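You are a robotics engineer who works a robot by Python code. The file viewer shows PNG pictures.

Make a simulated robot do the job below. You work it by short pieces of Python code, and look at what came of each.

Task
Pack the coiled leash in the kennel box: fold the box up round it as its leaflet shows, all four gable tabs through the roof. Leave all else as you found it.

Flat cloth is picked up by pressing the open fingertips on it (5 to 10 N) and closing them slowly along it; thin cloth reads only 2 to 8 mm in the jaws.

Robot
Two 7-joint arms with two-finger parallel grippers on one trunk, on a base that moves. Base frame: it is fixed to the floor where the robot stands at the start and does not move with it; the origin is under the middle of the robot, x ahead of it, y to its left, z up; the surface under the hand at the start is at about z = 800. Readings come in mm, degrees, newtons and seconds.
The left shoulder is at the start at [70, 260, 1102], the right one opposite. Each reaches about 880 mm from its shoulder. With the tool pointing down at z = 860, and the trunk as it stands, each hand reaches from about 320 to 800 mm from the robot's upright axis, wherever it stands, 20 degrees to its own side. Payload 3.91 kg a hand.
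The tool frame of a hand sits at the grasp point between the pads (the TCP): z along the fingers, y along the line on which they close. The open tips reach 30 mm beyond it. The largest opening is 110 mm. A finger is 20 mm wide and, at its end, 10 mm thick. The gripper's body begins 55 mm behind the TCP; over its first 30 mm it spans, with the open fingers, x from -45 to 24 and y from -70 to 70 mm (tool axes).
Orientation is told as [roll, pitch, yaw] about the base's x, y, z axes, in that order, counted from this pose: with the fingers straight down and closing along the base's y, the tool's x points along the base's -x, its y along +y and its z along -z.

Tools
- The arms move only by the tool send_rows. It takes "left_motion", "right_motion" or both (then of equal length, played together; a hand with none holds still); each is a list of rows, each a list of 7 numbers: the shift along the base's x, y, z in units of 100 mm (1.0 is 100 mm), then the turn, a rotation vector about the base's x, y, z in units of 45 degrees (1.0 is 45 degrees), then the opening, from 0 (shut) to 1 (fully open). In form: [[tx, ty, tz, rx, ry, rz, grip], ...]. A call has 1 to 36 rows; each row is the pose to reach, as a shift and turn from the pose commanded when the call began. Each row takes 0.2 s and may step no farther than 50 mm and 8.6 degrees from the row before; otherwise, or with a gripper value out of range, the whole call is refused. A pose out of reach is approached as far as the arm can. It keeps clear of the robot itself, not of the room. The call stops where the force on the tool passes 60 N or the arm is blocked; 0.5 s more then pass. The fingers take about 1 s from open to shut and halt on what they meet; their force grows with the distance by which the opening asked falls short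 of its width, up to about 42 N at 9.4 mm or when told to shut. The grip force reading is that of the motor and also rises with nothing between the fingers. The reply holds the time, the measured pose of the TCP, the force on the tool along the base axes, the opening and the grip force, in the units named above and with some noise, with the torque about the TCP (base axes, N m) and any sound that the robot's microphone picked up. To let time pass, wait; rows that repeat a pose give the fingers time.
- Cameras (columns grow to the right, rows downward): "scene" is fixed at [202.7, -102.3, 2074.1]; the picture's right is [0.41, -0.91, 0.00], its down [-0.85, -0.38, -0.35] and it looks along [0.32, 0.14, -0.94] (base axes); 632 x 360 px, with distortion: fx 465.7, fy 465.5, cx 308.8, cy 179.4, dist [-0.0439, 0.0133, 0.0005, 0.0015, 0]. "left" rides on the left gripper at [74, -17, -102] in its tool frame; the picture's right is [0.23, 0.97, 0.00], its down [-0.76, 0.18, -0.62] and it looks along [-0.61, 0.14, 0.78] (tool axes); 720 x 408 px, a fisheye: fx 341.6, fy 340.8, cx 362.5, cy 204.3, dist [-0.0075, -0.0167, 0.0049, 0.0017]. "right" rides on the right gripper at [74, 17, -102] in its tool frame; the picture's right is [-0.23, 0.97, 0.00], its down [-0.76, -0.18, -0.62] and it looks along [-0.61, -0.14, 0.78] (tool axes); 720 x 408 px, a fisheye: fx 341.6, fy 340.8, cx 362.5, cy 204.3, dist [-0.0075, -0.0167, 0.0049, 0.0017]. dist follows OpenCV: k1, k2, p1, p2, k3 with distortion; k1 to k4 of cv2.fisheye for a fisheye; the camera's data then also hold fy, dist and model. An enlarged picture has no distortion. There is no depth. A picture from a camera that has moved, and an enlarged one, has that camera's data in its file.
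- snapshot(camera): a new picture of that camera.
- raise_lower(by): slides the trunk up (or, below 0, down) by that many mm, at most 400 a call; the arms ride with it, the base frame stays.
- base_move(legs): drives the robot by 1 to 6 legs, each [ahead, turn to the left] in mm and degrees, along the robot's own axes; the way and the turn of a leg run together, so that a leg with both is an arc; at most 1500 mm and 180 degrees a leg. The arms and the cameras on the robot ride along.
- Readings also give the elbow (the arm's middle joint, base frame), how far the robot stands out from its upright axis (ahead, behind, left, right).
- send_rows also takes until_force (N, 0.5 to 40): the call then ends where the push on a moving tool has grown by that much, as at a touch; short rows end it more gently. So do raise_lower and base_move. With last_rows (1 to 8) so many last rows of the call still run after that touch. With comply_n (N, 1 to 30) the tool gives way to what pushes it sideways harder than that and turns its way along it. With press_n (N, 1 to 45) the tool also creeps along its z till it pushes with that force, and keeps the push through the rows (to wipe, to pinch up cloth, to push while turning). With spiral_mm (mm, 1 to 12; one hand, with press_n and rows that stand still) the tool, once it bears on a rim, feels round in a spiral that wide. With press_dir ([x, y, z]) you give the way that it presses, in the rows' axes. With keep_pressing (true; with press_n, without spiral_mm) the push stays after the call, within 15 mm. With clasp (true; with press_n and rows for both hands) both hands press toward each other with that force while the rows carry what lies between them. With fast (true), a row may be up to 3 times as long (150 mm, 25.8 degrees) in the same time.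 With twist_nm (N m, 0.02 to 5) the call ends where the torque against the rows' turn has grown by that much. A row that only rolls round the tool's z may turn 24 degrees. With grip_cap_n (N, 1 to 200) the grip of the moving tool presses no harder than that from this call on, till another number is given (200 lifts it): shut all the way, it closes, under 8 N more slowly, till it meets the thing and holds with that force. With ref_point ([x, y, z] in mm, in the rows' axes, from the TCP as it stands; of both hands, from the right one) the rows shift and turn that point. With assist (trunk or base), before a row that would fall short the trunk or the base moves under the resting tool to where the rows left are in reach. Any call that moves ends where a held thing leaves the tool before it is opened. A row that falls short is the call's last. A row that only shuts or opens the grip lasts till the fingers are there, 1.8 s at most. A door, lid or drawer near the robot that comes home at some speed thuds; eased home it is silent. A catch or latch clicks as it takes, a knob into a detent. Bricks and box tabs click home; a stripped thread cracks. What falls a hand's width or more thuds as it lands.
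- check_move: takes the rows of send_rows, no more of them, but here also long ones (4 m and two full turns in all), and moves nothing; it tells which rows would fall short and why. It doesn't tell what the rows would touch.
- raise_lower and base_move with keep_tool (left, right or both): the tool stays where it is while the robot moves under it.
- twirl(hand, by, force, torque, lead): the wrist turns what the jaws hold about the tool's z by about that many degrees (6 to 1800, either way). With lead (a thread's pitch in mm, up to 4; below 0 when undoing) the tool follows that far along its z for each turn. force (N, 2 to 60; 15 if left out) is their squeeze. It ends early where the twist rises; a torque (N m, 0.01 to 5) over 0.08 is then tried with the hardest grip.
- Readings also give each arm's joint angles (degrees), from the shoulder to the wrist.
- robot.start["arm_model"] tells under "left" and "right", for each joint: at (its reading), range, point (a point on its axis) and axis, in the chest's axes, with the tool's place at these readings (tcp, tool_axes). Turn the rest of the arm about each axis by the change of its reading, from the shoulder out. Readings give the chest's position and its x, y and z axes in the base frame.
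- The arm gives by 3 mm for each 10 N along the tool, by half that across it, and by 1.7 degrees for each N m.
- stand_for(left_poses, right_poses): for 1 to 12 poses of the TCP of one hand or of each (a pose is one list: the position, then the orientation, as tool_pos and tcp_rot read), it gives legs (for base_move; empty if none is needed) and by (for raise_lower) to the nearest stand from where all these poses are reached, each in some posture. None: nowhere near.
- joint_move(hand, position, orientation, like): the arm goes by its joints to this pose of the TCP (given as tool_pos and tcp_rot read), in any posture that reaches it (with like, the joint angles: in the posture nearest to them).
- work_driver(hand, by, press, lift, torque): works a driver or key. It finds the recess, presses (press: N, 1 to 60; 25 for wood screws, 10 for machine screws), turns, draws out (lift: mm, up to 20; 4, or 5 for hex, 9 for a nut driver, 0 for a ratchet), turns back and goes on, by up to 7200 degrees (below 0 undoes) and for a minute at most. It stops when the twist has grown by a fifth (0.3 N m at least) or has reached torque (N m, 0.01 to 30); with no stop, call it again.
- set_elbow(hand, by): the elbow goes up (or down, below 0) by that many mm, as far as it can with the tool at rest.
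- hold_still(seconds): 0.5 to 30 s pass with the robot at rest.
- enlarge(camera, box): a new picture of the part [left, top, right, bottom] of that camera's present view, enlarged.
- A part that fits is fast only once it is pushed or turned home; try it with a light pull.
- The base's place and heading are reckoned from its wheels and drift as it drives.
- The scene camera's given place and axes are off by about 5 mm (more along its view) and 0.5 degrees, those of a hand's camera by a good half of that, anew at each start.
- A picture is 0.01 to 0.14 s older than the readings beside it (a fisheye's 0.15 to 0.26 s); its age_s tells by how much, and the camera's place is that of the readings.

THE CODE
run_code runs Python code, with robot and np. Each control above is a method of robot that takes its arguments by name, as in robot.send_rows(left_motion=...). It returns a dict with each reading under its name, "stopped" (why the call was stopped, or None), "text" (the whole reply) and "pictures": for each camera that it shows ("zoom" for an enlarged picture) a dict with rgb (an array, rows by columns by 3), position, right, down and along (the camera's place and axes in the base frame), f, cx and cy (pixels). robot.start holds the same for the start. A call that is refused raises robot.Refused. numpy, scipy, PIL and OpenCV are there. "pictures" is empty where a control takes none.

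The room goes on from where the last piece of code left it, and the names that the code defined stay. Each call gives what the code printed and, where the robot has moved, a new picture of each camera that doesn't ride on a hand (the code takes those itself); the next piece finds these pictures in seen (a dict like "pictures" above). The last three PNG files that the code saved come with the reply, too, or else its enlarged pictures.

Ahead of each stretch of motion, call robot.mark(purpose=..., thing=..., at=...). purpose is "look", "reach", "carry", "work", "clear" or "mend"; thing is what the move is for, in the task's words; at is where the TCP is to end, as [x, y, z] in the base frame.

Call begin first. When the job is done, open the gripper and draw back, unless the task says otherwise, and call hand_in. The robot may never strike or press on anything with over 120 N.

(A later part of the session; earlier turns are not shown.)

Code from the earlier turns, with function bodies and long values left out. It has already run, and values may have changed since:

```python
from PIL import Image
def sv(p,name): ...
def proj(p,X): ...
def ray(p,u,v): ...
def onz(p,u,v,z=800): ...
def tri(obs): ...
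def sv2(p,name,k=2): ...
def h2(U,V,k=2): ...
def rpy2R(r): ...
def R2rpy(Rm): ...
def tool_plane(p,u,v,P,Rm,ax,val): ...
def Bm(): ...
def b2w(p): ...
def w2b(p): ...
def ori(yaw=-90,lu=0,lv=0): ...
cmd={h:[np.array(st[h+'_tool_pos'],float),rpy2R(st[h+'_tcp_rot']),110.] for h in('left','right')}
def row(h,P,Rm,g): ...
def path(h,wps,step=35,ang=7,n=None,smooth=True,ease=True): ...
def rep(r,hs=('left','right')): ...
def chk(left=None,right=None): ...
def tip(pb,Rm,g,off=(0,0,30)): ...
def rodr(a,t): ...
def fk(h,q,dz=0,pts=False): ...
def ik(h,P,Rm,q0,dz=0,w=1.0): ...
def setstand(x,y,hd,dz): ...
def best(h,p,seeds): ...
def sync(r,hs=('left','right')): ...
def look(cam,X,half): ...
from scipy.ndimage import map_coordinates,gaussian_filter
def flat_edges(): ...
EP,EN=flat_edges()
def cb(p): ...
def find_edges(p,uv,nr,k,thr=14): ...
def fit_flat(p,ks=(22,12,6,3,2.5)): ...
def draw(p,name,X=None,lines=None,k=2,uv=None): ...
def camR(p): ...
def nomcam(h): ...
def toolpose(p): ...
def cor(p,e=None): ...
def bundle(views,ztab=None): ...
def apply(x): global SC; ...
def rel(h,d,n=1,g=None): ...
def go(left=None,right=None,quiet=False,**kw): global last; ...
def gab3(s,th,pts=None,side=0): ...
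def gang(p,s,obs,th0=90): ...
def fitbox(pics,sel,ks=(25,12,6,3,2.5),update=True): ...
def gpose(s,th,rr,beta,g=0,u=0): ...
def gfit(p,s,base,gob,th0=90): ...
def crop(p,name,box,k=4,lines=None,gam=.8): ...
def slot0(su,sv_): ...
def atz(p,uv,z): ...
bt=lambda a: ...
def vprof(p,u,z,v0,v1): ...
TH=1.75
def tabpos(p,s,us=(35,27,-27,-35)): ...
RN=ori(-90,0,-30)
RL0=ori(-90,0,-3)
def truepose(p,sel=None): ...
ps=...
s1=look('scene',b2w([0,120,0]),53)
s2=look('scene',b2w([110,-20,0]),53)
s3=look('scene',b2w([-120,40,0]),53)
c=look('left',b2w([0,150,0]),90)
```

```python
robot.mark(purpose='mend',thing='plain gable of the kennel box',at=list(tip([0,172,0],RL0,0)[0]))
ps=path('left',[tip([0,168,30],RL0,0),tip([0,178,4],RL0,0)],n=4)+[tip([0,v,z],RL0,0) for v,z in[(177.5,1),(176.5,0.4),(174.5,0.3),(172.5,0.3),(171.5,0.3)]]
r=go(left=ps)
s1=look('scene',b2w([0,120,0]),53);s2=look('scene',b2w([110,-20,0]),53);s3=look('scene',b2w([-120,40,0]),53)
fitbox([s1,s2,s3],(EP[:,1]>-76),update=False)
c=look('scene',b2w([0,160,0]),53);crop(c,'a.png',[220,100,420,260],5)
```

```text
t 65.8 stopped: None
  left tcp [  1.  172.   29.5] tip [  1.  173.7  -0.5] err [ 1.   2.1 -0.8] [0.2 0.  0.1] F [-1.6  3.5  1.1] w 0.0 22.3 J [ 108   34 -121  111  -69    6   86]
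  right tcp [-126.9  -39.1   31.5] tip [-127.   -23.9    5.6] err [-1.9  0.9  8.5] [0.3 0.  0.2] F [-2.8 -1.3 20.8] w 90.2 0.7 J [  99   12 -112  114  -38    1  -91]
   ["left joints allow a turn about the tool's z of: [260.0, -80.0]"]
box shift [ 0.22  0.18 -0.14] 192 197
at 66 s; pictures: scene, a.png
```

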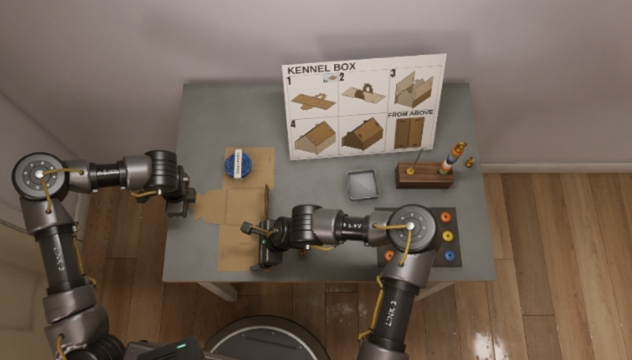

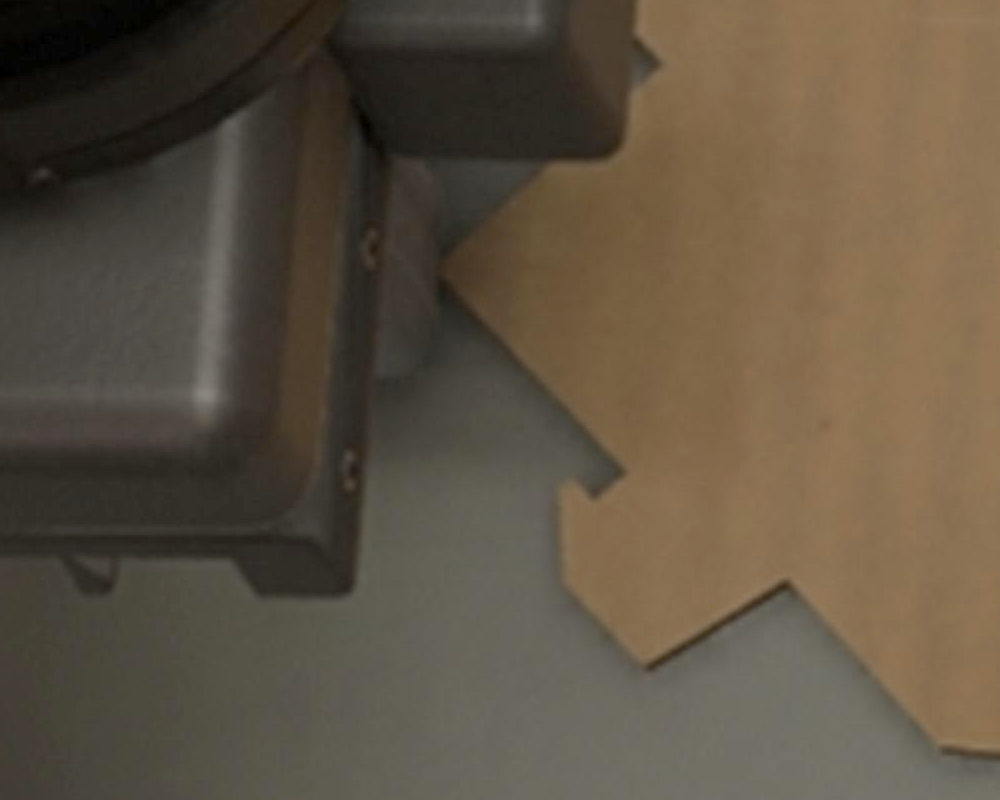

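```python
robot.mark(purpose='work',thing='plain gable of the kennel box',at=list(gpose(1,172,66,4)[0]))
r=go(left=[tip([0,170.5,-0.1],RL0,0),tip([0,169.7,-0.1],RL0,0)])
Fv=(np.array(r['left_ft_force'])@Bm())
if Fv[1]>5:
    r=go(left=[gpose(1,th,99.9,-3) for th in [1,3,7,12,18]])
c=look('scene',b2w([0,120,20]),53);sv2(c,'a.png')
```

```text
t 66.3 stopped: None
  left tcp [  1.  171.8  29.5] tip [  1.1 173.6  -0.5] err [ 1.   3.6 -0.4] [ 0.4 -0.1  0.2] F [1.3 6.4 2.4] w 0.0 22.2 J [ 108   34 -121  111  -69    6   86]
  right tcp [-126.9  -39.1   31.4] tip [-126.9  -23.9    5.5] err [-1.9  0.9  8.4] [0.3 0.  0. ] F [-2.1 -3.1 21.1] w 90.2 0.2 J [  99   12 -112  114  -38    1  -91]
   ["left joints allow a turn about the tool's z of: [260.0, -80.0]"]
t 67.8 stopped: None
  left tcp [ -1.3 166.   61.2] tip [ -1.2 167.6  31.2] err [-1.3  2.3 -0.2] [ 0.  -0.2  0.2] F [-0.8 -0.2  0.9] w 0.0 22.8 J [ 111   34 -119  112  -71   10   87]
  right tcp [-126.9  -39.3   31.4] tip [-126.9  -24.1    5.5] err [-1.9  0.7  8.4] [ 0.4 -0.  -0.1] F [-2.3 -2.6 21.1] w 90.2 1.1 J [  99   12 -112  114  -38    1  -91]
   ["left joints allow a turn about the tool's z of: [260.0, -80.0]"]
at 68 s; pictures: scene, a.png
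```

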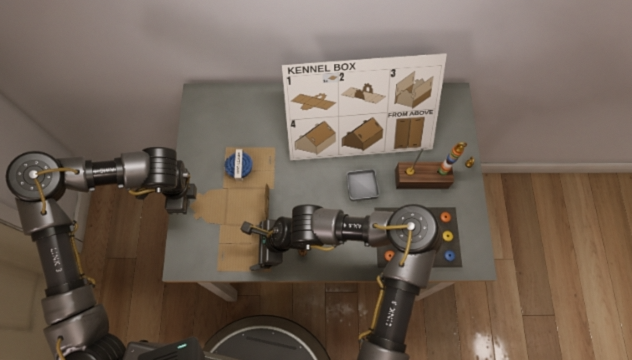

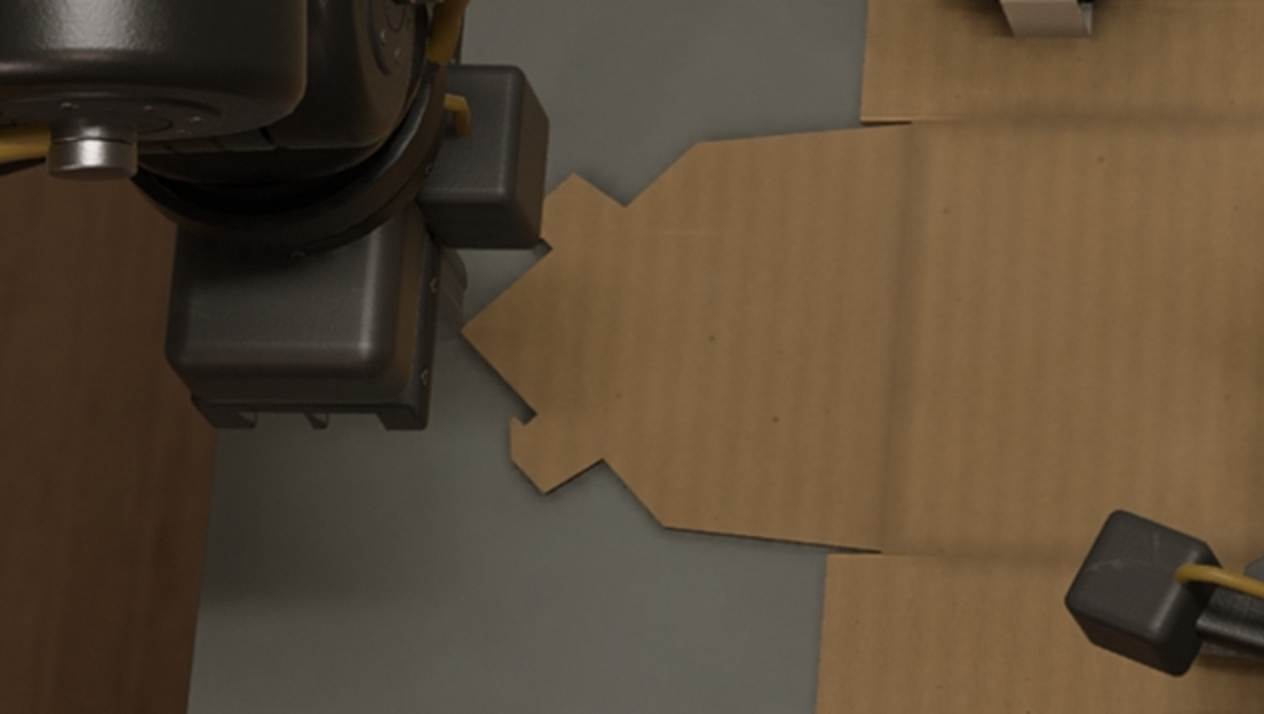

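```python
RL1=ori(-90,0,-1.2)
robot.mark(purpose='mend',thing='plain gable of the kennel box',at=list(tip([0.3,164.5,0],RL1,14)[0]))
ps=[tip([0.3,v,z],RL1,14) for v,z in[(170,20),(172,8),(171.5,2),(170,0.2),(167.5,-0.2),(165.5,-0.2),(164.5,-0.2)]]
r=go(left=ps)
c=look('left',b2w([0,160,0]),50);sv(c,'a.png')
c=look('scene',b2w([0,160,0]),53);crop(c,'b.png',[220,100,420,260],5)
```

```text
t 69.4 stopped: None
  left tcp [ -1.5 166.5  30.4] tip [ -1.3 167.3   0.4] err [-1.8  2.7  0.6] [ 0.3 -0.4  0.2] F [1.1 7.6 4.7] w 14.1 0.0 J [ 107   35 -119  112  -69    6   86]
  right tcp [-126.8  -39.1   31.5] tip [-126.7  -24.1    5.5] err [-1.8  0.9  8.5] [ 0.1 -0.1 -0.2] F [-2.4 -4.1 22. ] w 90.2 0.8 J [  99   12 -112  114  -38    1  -91]
   ["left joints allow a turn about the tool's z of: [260.0, -80.0]"]
at 69 s; pictures: scene, a.png, b.png
```

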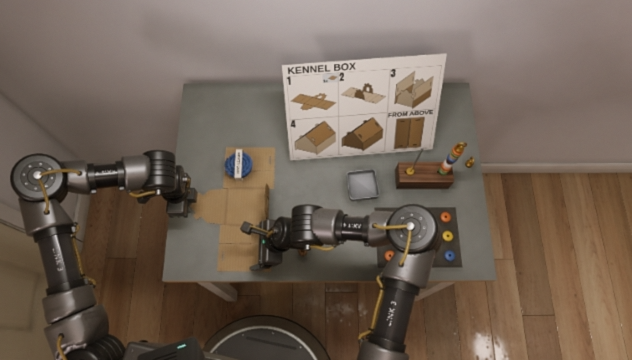

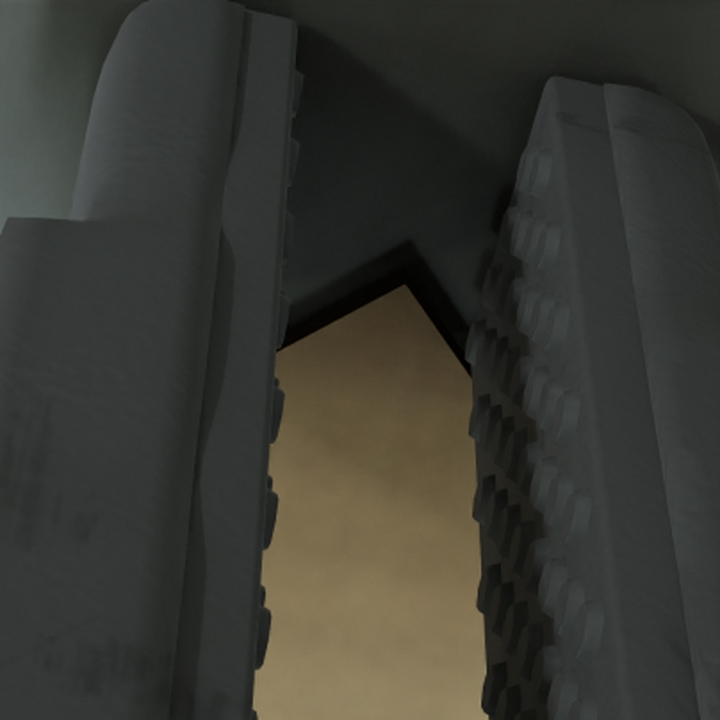

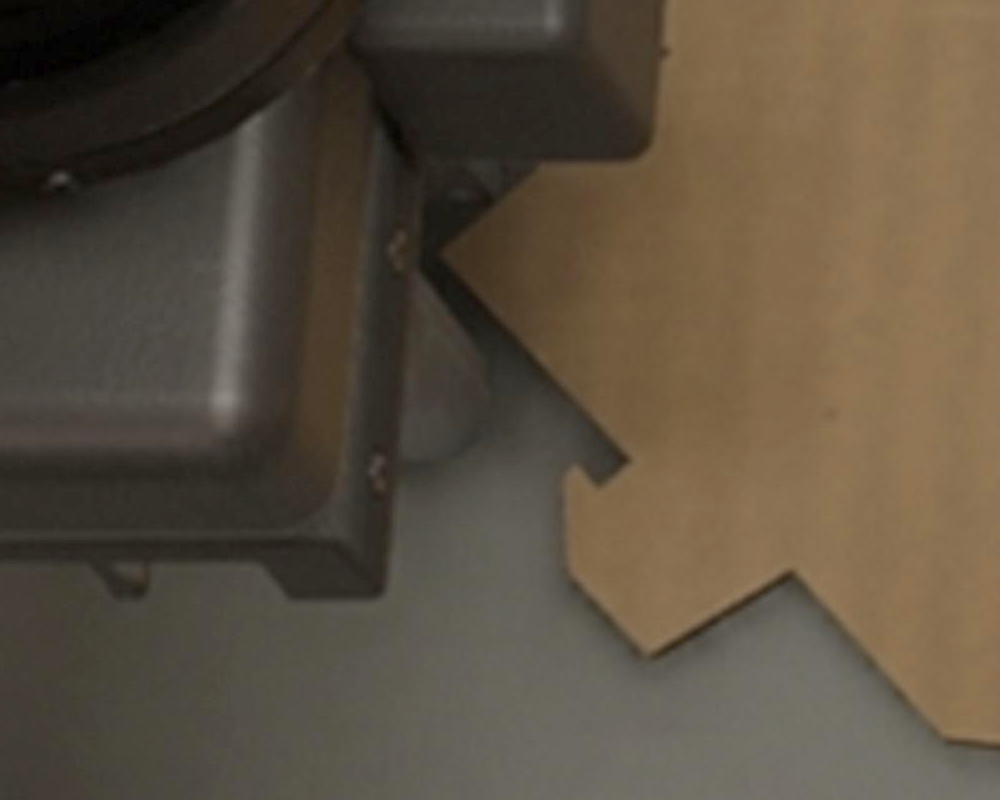

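```python
s1=look('scene',b2w([0,120,0]),53);s2=look('scene',b2w([110,-20,0]),53);s3=look('scene',b2w([-120,40,0]),53)
fitbox([s1,s2,s3],(EP[:,1]>-76),update=False)
c=look('scene',b2w([0,160,0]),30);sv2(c,'a.png')
print(atz(c,(0,0),0))
c2=look('left',b2w([0,160,0]),25);im=(255*(c2['rgb']/255)**.5).astype('uint8');Image.fromarray(im).save('b.png')
```

```text
box shift [ 0.52 -0.48 -0.4 ] 197 199
[ 41.06069734 250.67580721   0.        ]
at 69 s; pictures: a.png, b.png
```

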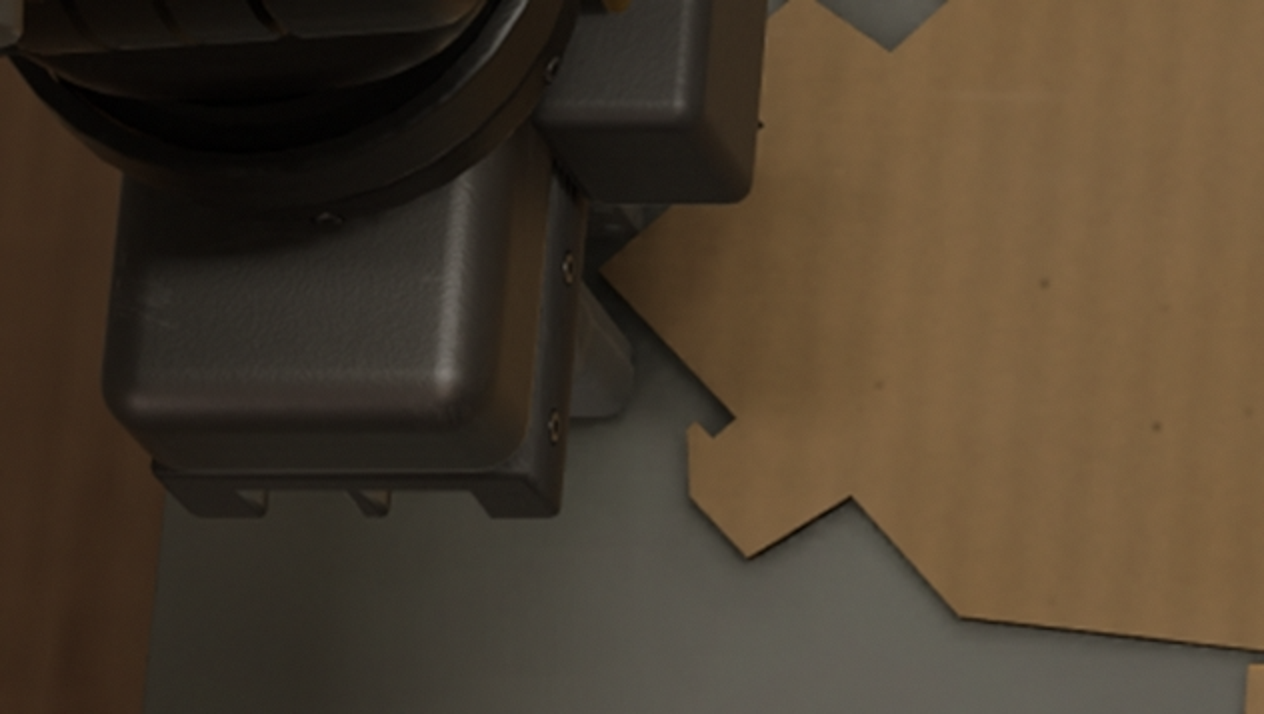

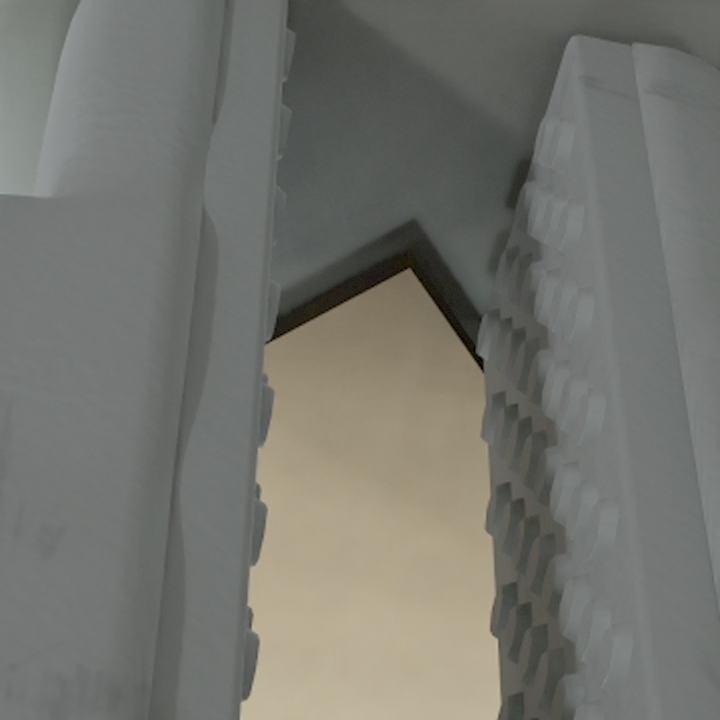

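```python
robot.mark(purpose='work',thing='plain gable of the kennel box',at=list(gpose(1,172,66,4)[0]))
ps=[tip([2.0,164,0],RL1,14),tip([2.5,163.2,-0.1],RL1,14),tip([2.5,163,-0.2],RL1,14)]+[gpose(1,th,93,b,14,2.3) for th,b in [(4,-1),(11,0),(19,2),(27,4),(35,6)]]
r=go(left=ps)
c=look('scene',b2w([0,120,20]),53);sv2(c,'a.png')
c=look('left',cmd['left'][0]+30*cmd['left'][1][:,2],50);sv(c,'b.png')
```

```text
t 71.5 stopped: None
  left tcp [  2.3 152.1  81.8] tip [  2.5 149.2  51.9] err [-0.   2.3 -0.5] [ 0.4 -0.4  0.2] F [1.2 5.  1.8] w 14.0 1.3 J [ 112   38 -116  113  -67   12   86]
  right tcp [-126.7  -39.2   31.5] tip [-126.6  -24.1    5.6] err [-1.7  0.8  8.5] [ 0.2 -0.  -0.4] F [-2.5 -4.7 22.4] w 90.2 0.8 J [  99   12 -112  114  -38    1  -91]
   ["left joints allow a turn about the tool's z of: [260.0, -90.0]"]
at 72 s; pictures: scene, a.png, b.png
```

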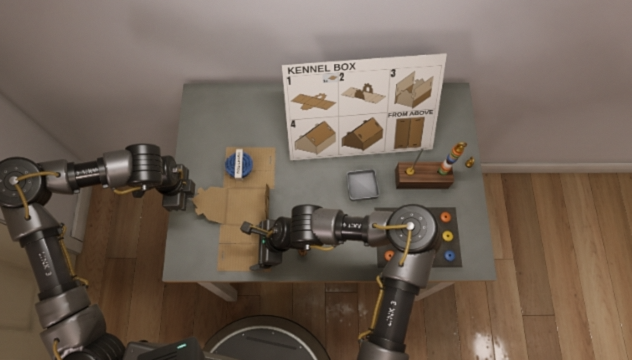

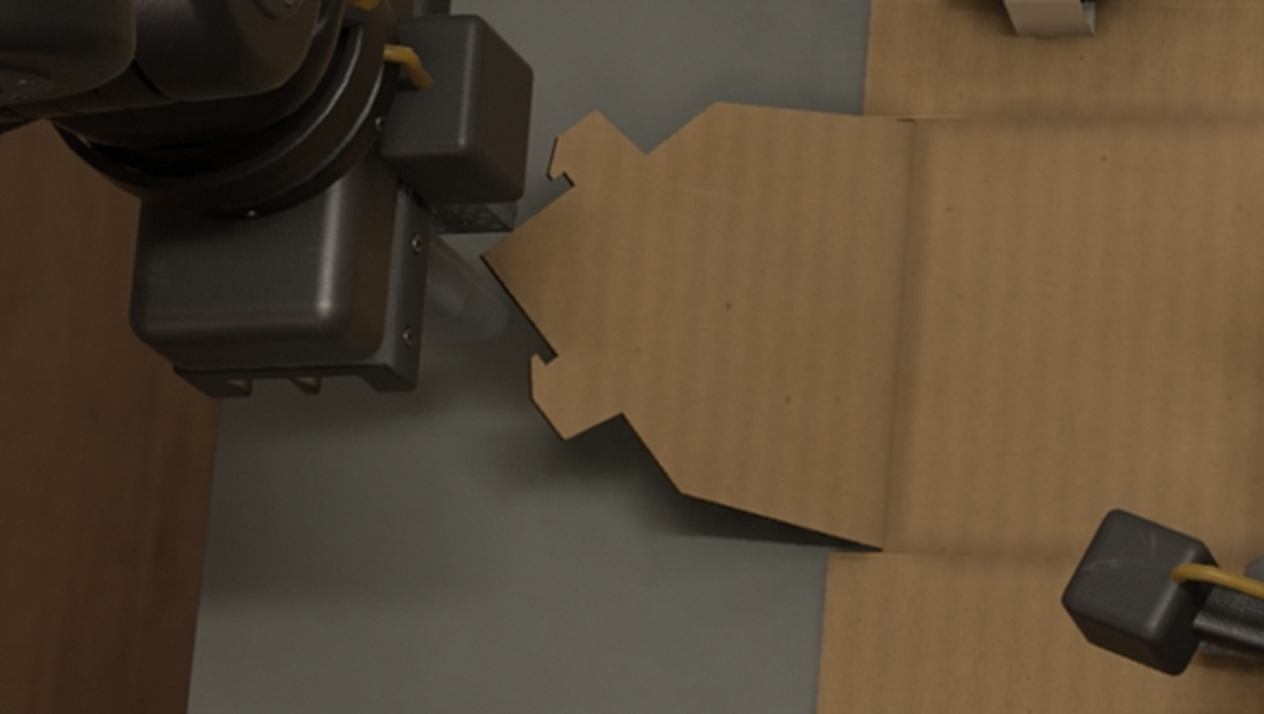

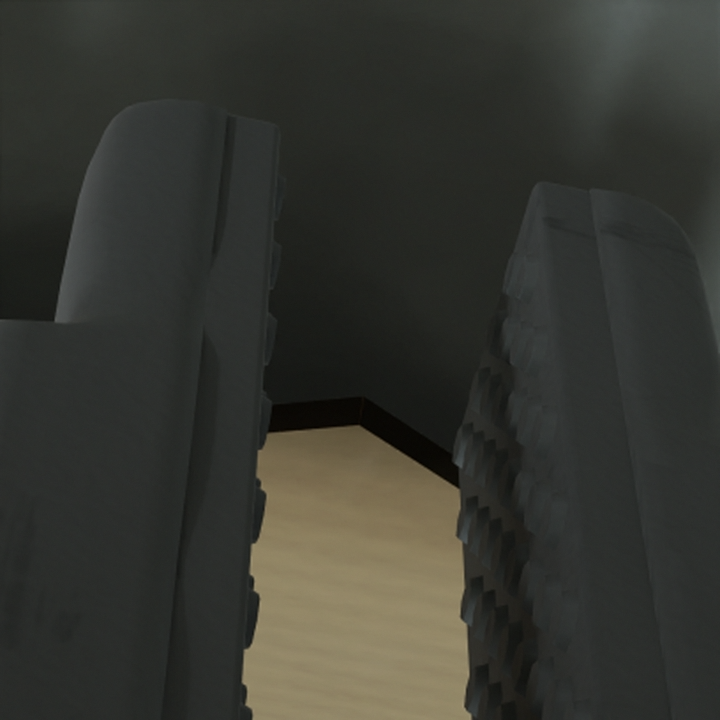

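```python
ps=[gpose(1,th,rr,b,14,2.3) for th,rr,b in [(42,93.5,12),(49,93.5,19),(56,92.5,26),(64,89,31),(73,84,33)]]
r=go(left=ps)
c=look('scene',b2w([0,70,40]),53);sv2(c,'a.png')
s2=look('scene',b2w([110,-20,0]),53);s3=look('scene',b2w([-120,40,0]),53)
fitbox([s2,s3],(np.abs(EP[:,1])<76))
bt=lambda a:np.interp(a,[100,172],[33,5])
ps=[gpose(1,a,rr,bt(a),14,0) for a,rr in ((86,77),(103,70),(122,66),(141,66),(157,66),(167,66),(172,66),(175,66))]
chk(left=ps)
```

```text
t 73.0 stopped: None
  left tcp [  0.8 110.5 101.4] tip [ 0.8 94.2 76.2] err [-1.5  0.3  0.7] [ 0.2 -0.1 -0. ] F [-0.8 -0.1 -0.5] w 13.9 0.1 J [ 105   51 -108  116  -48   13   80]
  right tcp [-126.8  -39.2   31.4] tip [-126.7  -24.1    5.5] err [-1.8  0.8  8.4] [ 0.3 -0.  -0.3] F [-2.9 -3.2 21.9] w 90.2 0.9 J [  99   12 -112  114  -38    1  -91]
   ["left joints allow a turn about the tool's z of: [250.0, -90.0]"]
box shift [ 0.75 -1.02 -0.59] 127 128
every row is in reach
at 73 s; pictures: scene, a.png
```

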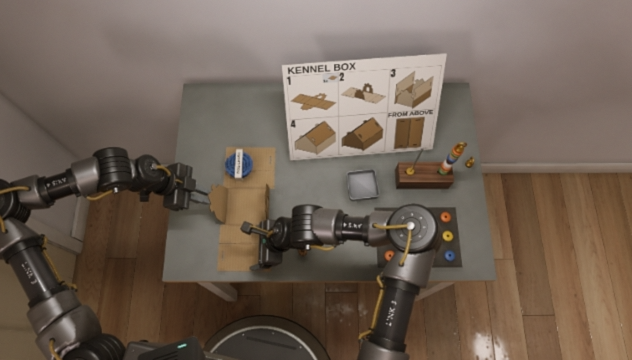

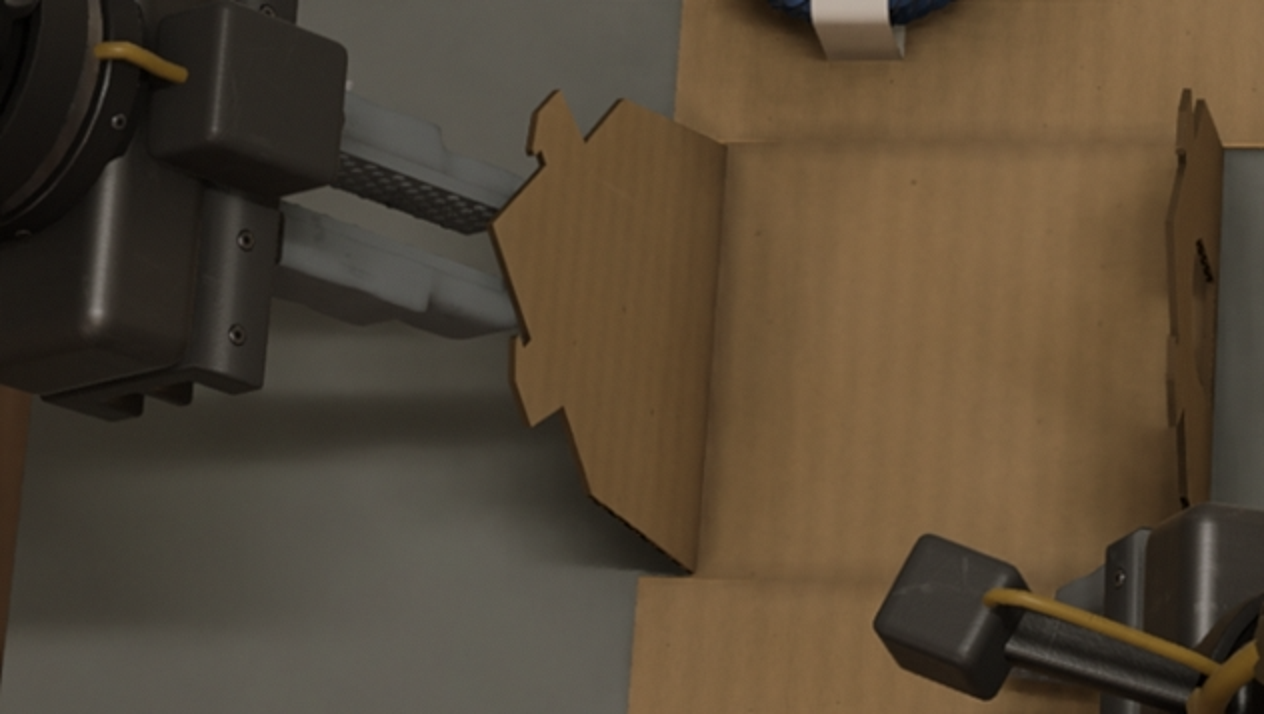

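```python
r=go(left=ps+[gpose(1,175.5,66,5,14,0)])
c=look('right',b2w([0,0,10]),170);sv(c,'b.png')
r=go(left=[gpose(1,a,rr,b,14,0) for a,rr,b in ((170,66,5),(156,67,10),(138,70,16),(118,75,22),(100,80,26),(87,84,26),(79,88,24))])
r=robot.hold_still(seconds=0.5)
g7=look('scene',b2w([0,0,50]),53);sv2(g7,'a.png')
def edges(g,u=62):
    vs,val=vprof(g,u+8,TH,-78,-68);e1=vs[np.gradient(gaussian_filter(val,3)).argmax()];vs,val=vprof(g,u+50,TH,68,78);e2=vs[np.gradient(gaussian_filter(val,3)).argmin()];return round(e1,2),round(e2,2)
print(np.array(tabpos(g7,-1,(39.5,35))).tolist(),np.array(tabpos(g7,1,(39.5,35))).tolist(),edges(g7))
```

```text
t 74.9 stopped: None
  left tcp [-0.3  8.4 39. ] tip [-0.2  5.8  9.1] err [-0.3  1.6  3.1] [ 0.  -0.2  0. ] F [0.1 2.2 7.7] w 13.9 0.5 J [ 105   16 -115  100  -62   10   95]
  right tcp [-127.1  -39.5   31.5] tip [-127.2  -24.4    5.6] err [-1.8  0.7  8.5] [ 0.3  0.  -0.3] F [-2.7 -3.3 20.4] w 90.2 0.7 J [  99   12 -112  114  -38    1  -91]
   ["left joints allow a turn about the tool's z of: [280.0, -80.0]"]
t 76.8 stopped: None
  left tcp [  0.9  99.1 109.5] tip [ 1.  86.9 82.1] err [ 0.9  0.1 -0.9] [ 0.  -0.1  0.2] F [ 0.8  0.2 -0.1] w 13.9 0.1 J [ 110   44 -110  114  -55   14   85]
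  right tcp [-127.   -39.6   31.4] tip [-127.1  -24.4    5.5] err [-1.7  0.7  8.4] [ 0.3  0.  -0.3] F [-2.9 -3.4 20.7] w 90.2 0.1 J [  99   12 -112  114  -38    1  -91]
   ["left joints allow a turn about the tool's z of: [260.0, -90.0]"]
[[39.5, -60.35, -58.4], [35.0, -60.85, -58.55]] [[39.5, 57.0, 63.35], [35.0, 61.3, 63.15]] (np.float64(-73.45), np.float64(68.0))
at 77 s; pictures: scene, b.png, a.png
```

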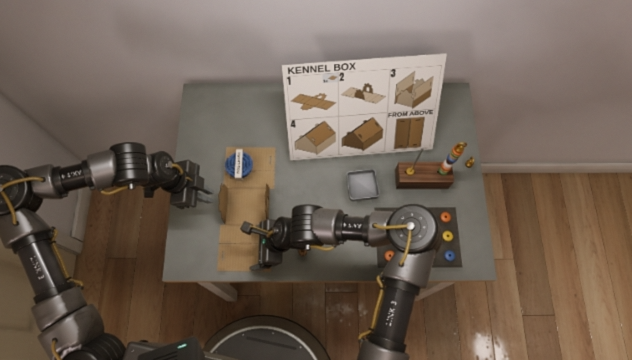

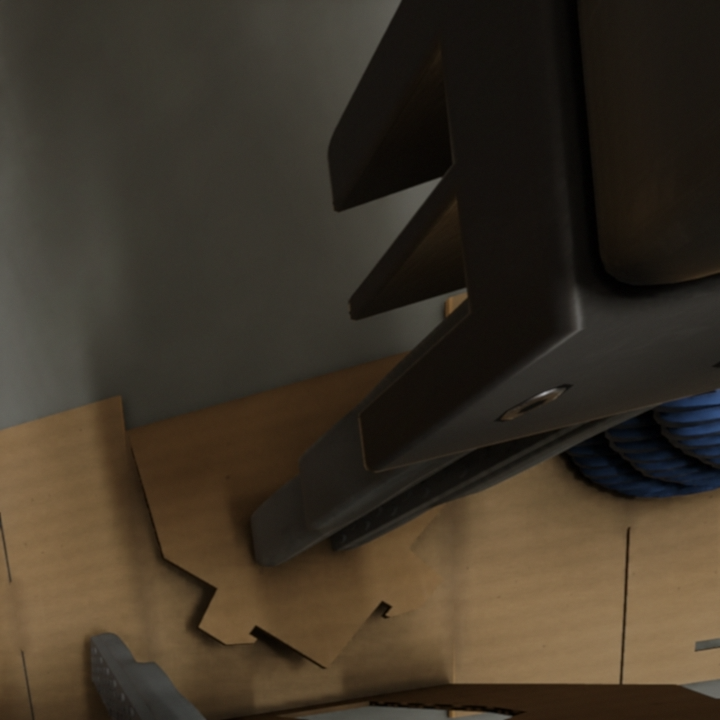

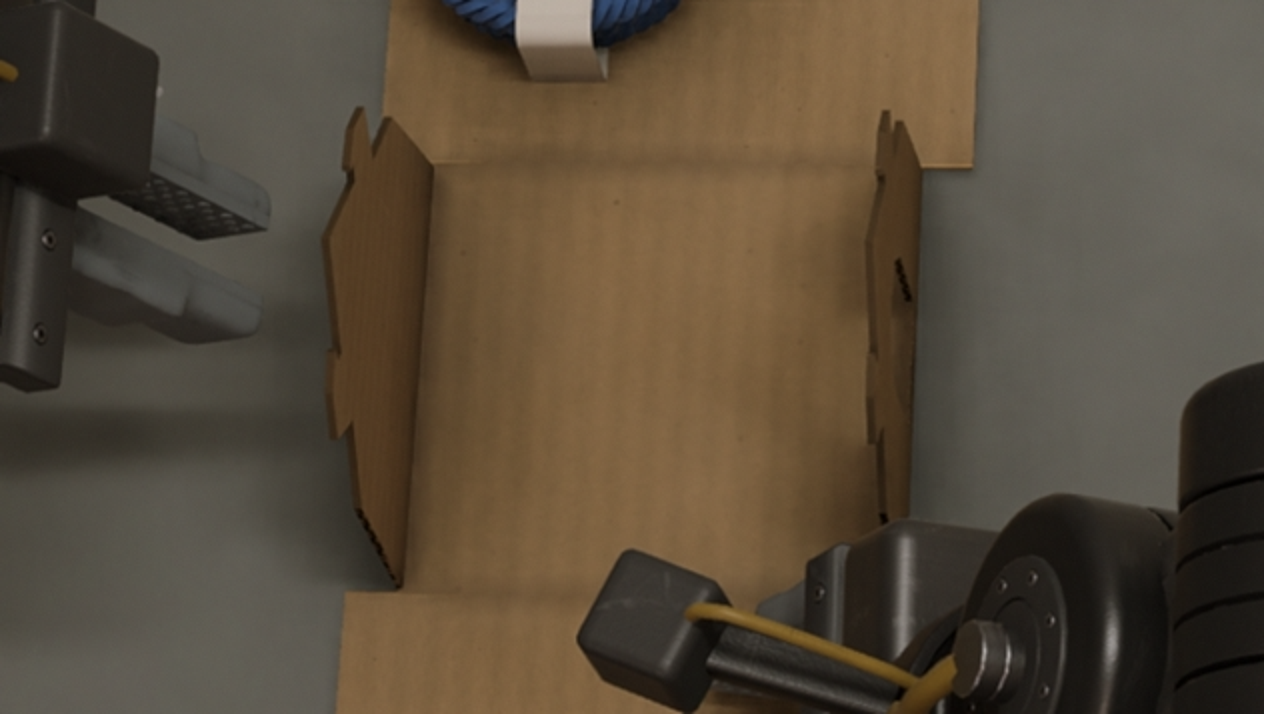

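```python
r=go(left=[gpose(1,a,80,24,14,0) for a in (90,106,122,131,133,133,126,112,100,94,91,88,85,83)])
g7=look('scene',b2w([0,0,50]),53);sv2(g7,'a.png')
print(np.array(tabpos(g7,-1,(39.5,35))).tolist(),np.array(tabpos(g7,1,(39.5,35,-39.5))).tolist(),edges(g7,50))
```

```text
t 80.4 stopped: None
  left tcp [  0.1  92.8 104.8] tip [ 0.2 80.6 77.4] err [0.1 0.8 1.3] [ 0.1 -0.1  0.2] F [0.9 0.5 0.2] w 13.9 0.0 J [ 108   43 -109  114  -55   12   86]
  right tcp [-127.   -39.5   31.4] tip [-127.1  -24.4    5.5] err [-1.6  0.8  8.4] [ 0.3  0.  -0.3] F [-3.5 -2.  21.3] w 90.2 0.3 J [  99   12 -112  114  -38    1  -91]
   ["left joints allow a turn about the tool's z of: [260.0, -90.0]"]
[[39.5, -60.35, -58.4], [35.0, -60.85, -58.5]] [[39.5, 57.0, 63.35], [35.0, 53.9, 63.2], [-39.5, 57.85, 60.2]] (np.float64(-73.35), np.float64(68.0))
at 80 s; pictures: scene, a.png
```

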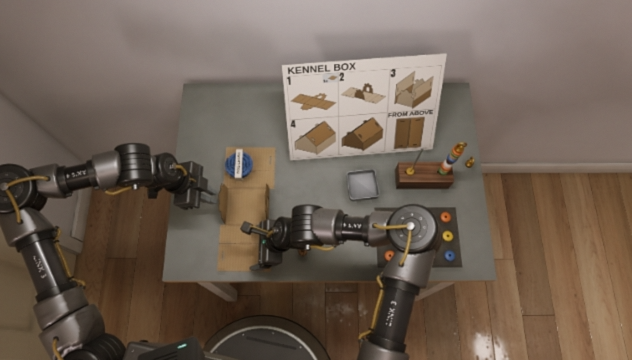

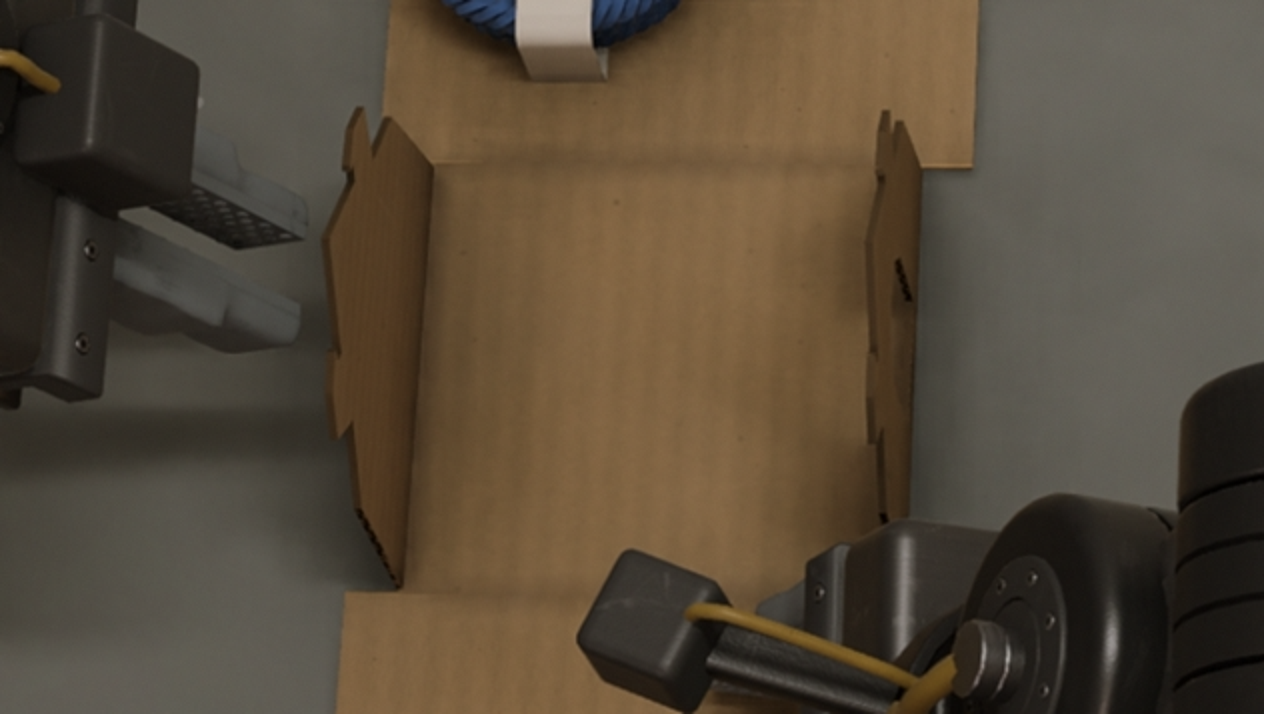

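```python
bt=lambda a:np.interp(a,[100,172],[24,5])
r=go(left=[gpose(1,a,80,bt(a),14,0) for a in (92,110,130,149,163,171,174.5,175.5)])
Fz=r['left_ft_force'][2];am=175.5
if Fz<9.8:
    am=175.5+min(1.6,(10.6-Fz)/2.4/1.4);r=go(left=[gpose(1,am,80,5,14,0)])
r=go(left=[gpose(1,a,80,bt(a),14,0) for a in (170,156,138,118,102,93,87,83)])
g7=look('scene',b2w([0,0,50]),53);sv2(g7,'a.png')
print(am,np.array(tabpos(g7,-1,(39.5,35))).tolist(),np.array(tabpos(g7,1,(39.5,35,-39.5))).tolist(),edges(g7,50))
```

```text
t 82.2 stopped: None
  left tcp [-1.5 -7.1 41.6] tip [-1.5 -9.6 11.7] err [-1.5 -0.   4.6] [ 0.3 -0.1  0.1] F [-0.3  1.7  9.4] w 13.9 0.1 J [ 105   14 -115   98  -62   11   96]
  right tcp [-127.1  -39.5   31.5] tip [-127.2  -24.3    5.6] err [-1.7  0.8  8.5] [ 0.3  0.  -0.3] F [-1.3 -2.4 20.1] w 90.2 0.6 J [  99   12 -112  114  -38    1  -91]
   ["left joints allow a turn about the tool's z of: [280.0, -80.0]"]
t 82.6 stopped: None
  left tcp [-1.6 -7.  41.5] tip [-1.5 -9.5 11.6] err [-1.6  0.1  5. ] [ 0.2 -0.2  0.1] F [-0.3  3.1 12.6] w 13.9 0.1 J [ 105   14 -115   98  -62   11   96]
  right tcp [-127.   -39.5   31.5] tip [-127.1  -24.4    5.6] err [-1.6  0.8  8.5] [ 0.3  0.  -0.3] F [-1.7 -3.  19.5] w 90.2 0.6 J [  99   12 -112  114  -38    1  -91]
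   ["left joints allow a turn about the tool's z of: [280.0, -80.0]"]
t 84.7 stopped: None
  left tcp [  0.5  91.3 102.7] tip [ 0.6 79.1 75.3] err [ 0.5 -0.7 -0.8] [0.1 0.1 0.4] F [-0.3 -0.1  0.1] w 13.9 0.1 J [ 109   43 -110  114  -54   13   86]
  right tcp [-127.   -39.5   31.4] tip [-127.1  -24.4    5.5] err [-1.6  0.8  8.4] [ 0.3  0.  -0.3] F [-2.7 -2.7 21.2] w 90.2 0.6 J [  99   12 -112  114  -38    1  -91]
   ["left joints allow a turn about the tool's z of: [260.0, -90.0]"]
175.85714285714286 [[39.5, -60.3, -58.45], [35.0, -60.85, -58.5]] [[39.5, 57.2, 55.0], [35.0, 56.2, 54.4], [-39.5, 53.35, 58.8]] (np.float64(-73.05), np.float64(68.0))
at 85 s; pictures: scene, a.png
```

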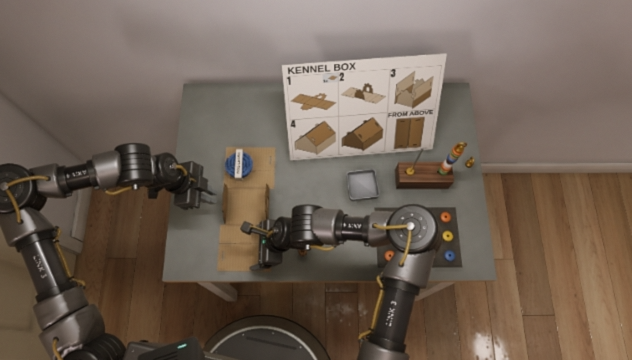

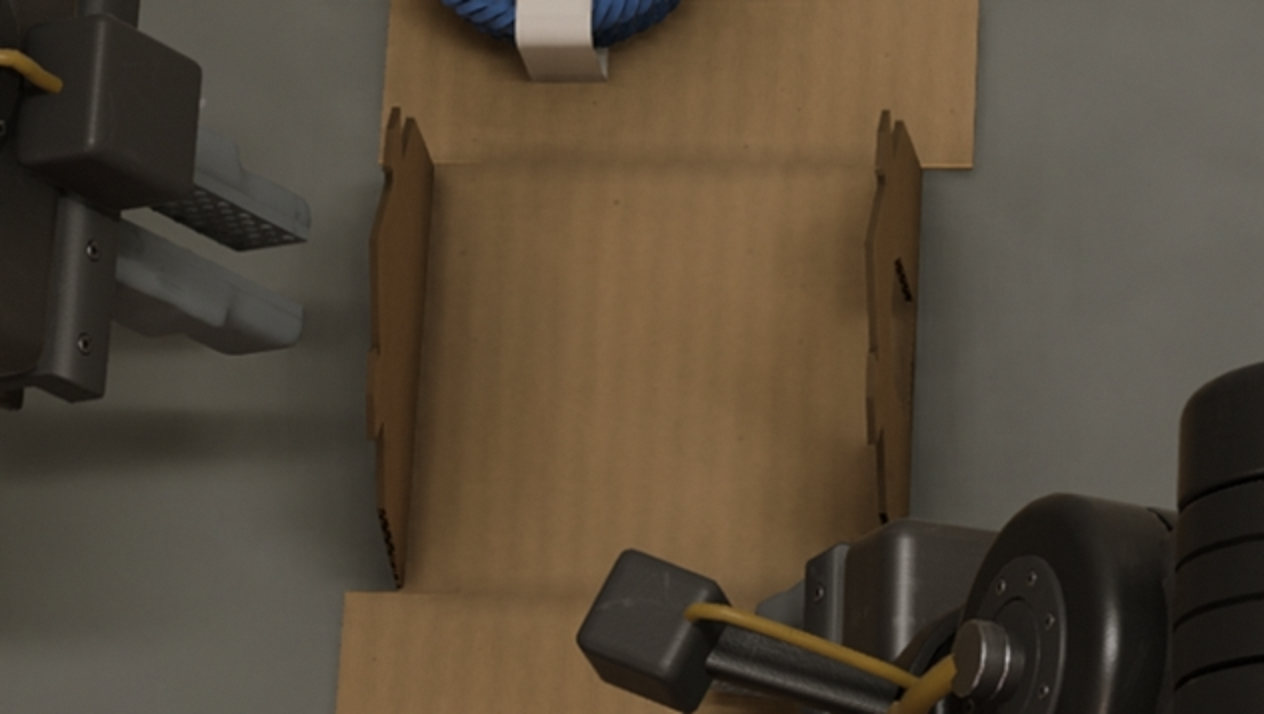

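```python
print([atz(g7,h2(*uv),TH).round(1) for uv in[(530,82),(608,82)]])
RV=ori(-90,0,0)
robot.mark(purpose='reach',thing='coiled leash',at=list(tip([120.5,27,12],RV,108)[0]))
ps=path('left',[tip([60,90,70],ori(-90,0,19),60),tip([118,72,56],ori(-90,0,9),108),tip([120.5,28,42],RV,108),tip([120.5,27,36],RV,108)],n=9)
chk(left=ps+[tip([120.5,27,12],RV,108),tip([0,-2,20],RV,108)])
r=go(left=ps)
c=look('left',b2w([120,27,20]),170);sv(c,'a.png')
```

```text
[array([75.8, 37.1,  1.8]), array([75.9, 17.7,  1.8])]
every row is in reach
t 86.9 stopped: None
  left tcp [119.   28.4  64.6] tip [119.   28.3  34.6] err [-1.5  1.4 -1.4] [-0.1  0.1  0. ] F [ 0.1 -0.5 -0.2] w 107.9 0.1 J [ 106    8 -124   65  -68   27   70]
  right tcp [-127.   -39.5   31.4] tip [-127.1  -24.4    5.5] err [-1.6  0.8  8.4] [ 0.3  0.  -0.3] F [-2.7 -2.1 20. ] w 90.2 0.7 J [  99   12 -112  114  -38    1  -91]
   ["left joints allow a turn about the tool's z of: [260.0, -110.0]"]
at 87 s; pictures: scene, a.png
```

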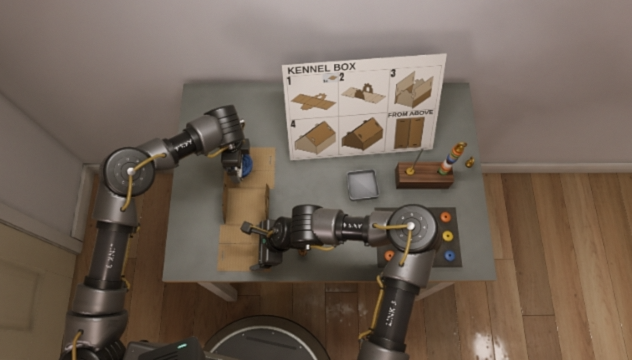

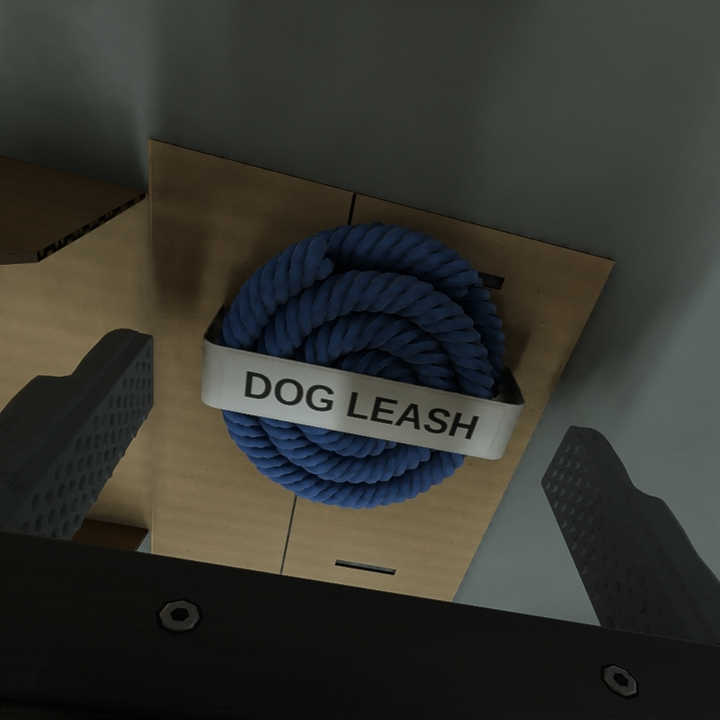

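```python
r=go(left=[tip([120.7,26.5,22],RV,108),tip([120.7,26.5,14],RV,104),tip([120.7,26.5,14],RV,83.5)],quiet=True);print(r['left_gripper_width'],r['left_gripper_force'])
robot.mark(purpose='carry',thing='coiled leash',at=list(tip([0.5,-1,14],RV,83.5)[0]))
ps=path('left',[tip([116,16,25],RV,83.5),tip([85,0,27],RV,83.5),tip([8,-1,26],RV,83.5),tip([0.5,-1,17],RV,83.5)],n=9)+[tip([0.5,-1,14],RV,83.5)]
chk(left=ps)
if r['left_gripper_width']>85:
    r=go(left=ps)
c=look('left',b2w([0,0,20]),170);sv(c,'a.png')
c=look('right',b2w([0,0,20]),170);sv(c,'b.png')
```

```text
87.1 18.2
every row is in reach
t 90.5 stopped: None
  left tcp [ 1.4 -1.  43.6] tip [ 1.5 -1.  13.6] err [ 0.9 -0.  -0.4] [-0.  -0.1 -0.1] F [-0.2 -0.5 -1.1] w 87.1 17.9 J [ 105   12 -114   96  -68   12   95]
  right tcp [-127.   -39.5   31.4] tip [-127.1  -24.4    5.5] err [-1.6  0.8  8.4] [ 0.3  0.  -0.3] F [-2.6 -2.7 20.7] w 90.2 0.1 J [  99   12 -112  114  -38    1  -91]
   ["left joints allow a turn about the tool's z of: [280.0, -80.0]"]
at 91 s; pictures: scene, a.png, b.png
```

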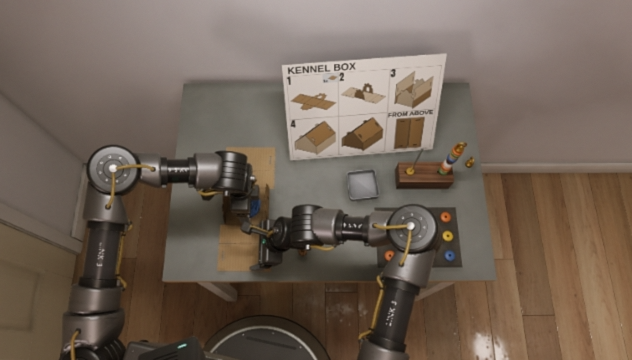

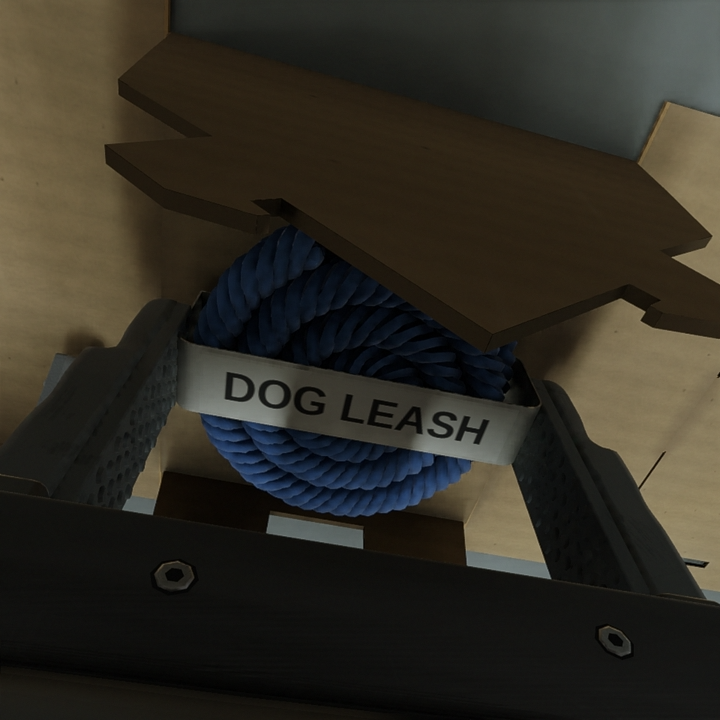

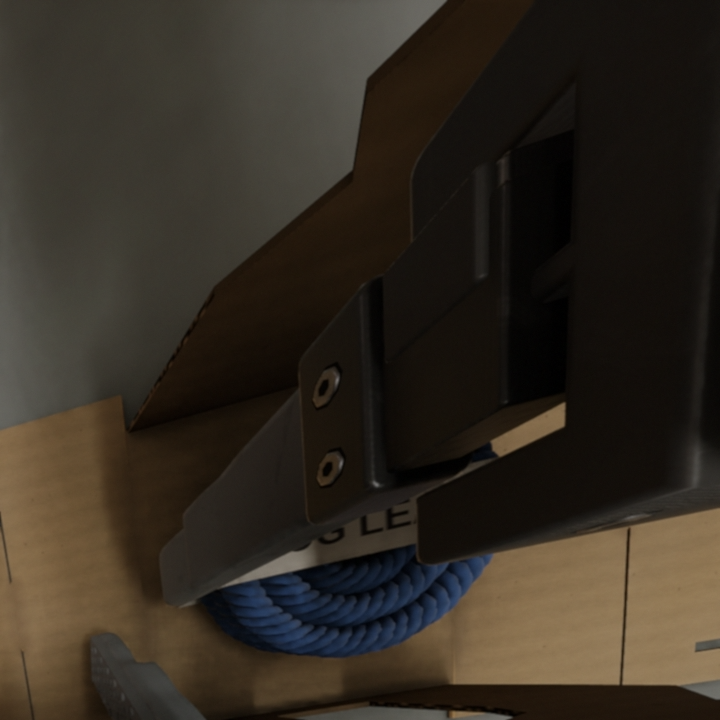

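```python
r=go(left=[tip([0.5,-1,13.3],RV,83.5),tip([0.5,-1,13.3],RV,98)],quiet=True);print(r['left_gripper_width'])
robot.mark(purpose='work',thing='plain gable of the kennel box',at=list(tip([22,48,78],RV,10)[0]))
ps=[tip([1,0,27],RV,98),tip([4,4,47],RV,98),tip([9,13,64],RV,60),tip([15,24,74],RV,25),tip([19,33,78],RV,14),tip([20,39,78],RV,14),tip([20,43.5,78],RV,14),tip([20,46.3,78],RV,14),tip([20,47.6,78],RV,14)]
r=go(left=ps);r=robot.hold_still(seconds=0.5)
g7=look('scene',b2w([0,20,50]),53);sv2(g7,'a.png')
c=look('left',b2w([0,60,60]),120);sv2(c,'b.png')
```

```text
98.1
t 93.3 stopped: None
  left tcp [ 19.1  47.5 107.5] tip [19.1 47.5 77.5] err [-0.9 -0.1 -0.5] [ 0.   0.  -0.1] F [-0.4  0.6  0.9] w 14.3 0.0 J [ 113   19 -114   98  -71   19   90]
  right tcp [-127.   -39.5   31.4] tip [-127.1  -24.4    5.5] err [-1.6  0.8  8.4] [ 0.3  0.  -0.3] F [-3.1 -2.2 20.7] w 90.2 0.3 J [  99   12 -112  114  -38    1  -91]
   ["left joints allow a turn about the tool's z of: [270.0, -80.0]"]
at 94 s; pictures: scene, a.png, b.png
```

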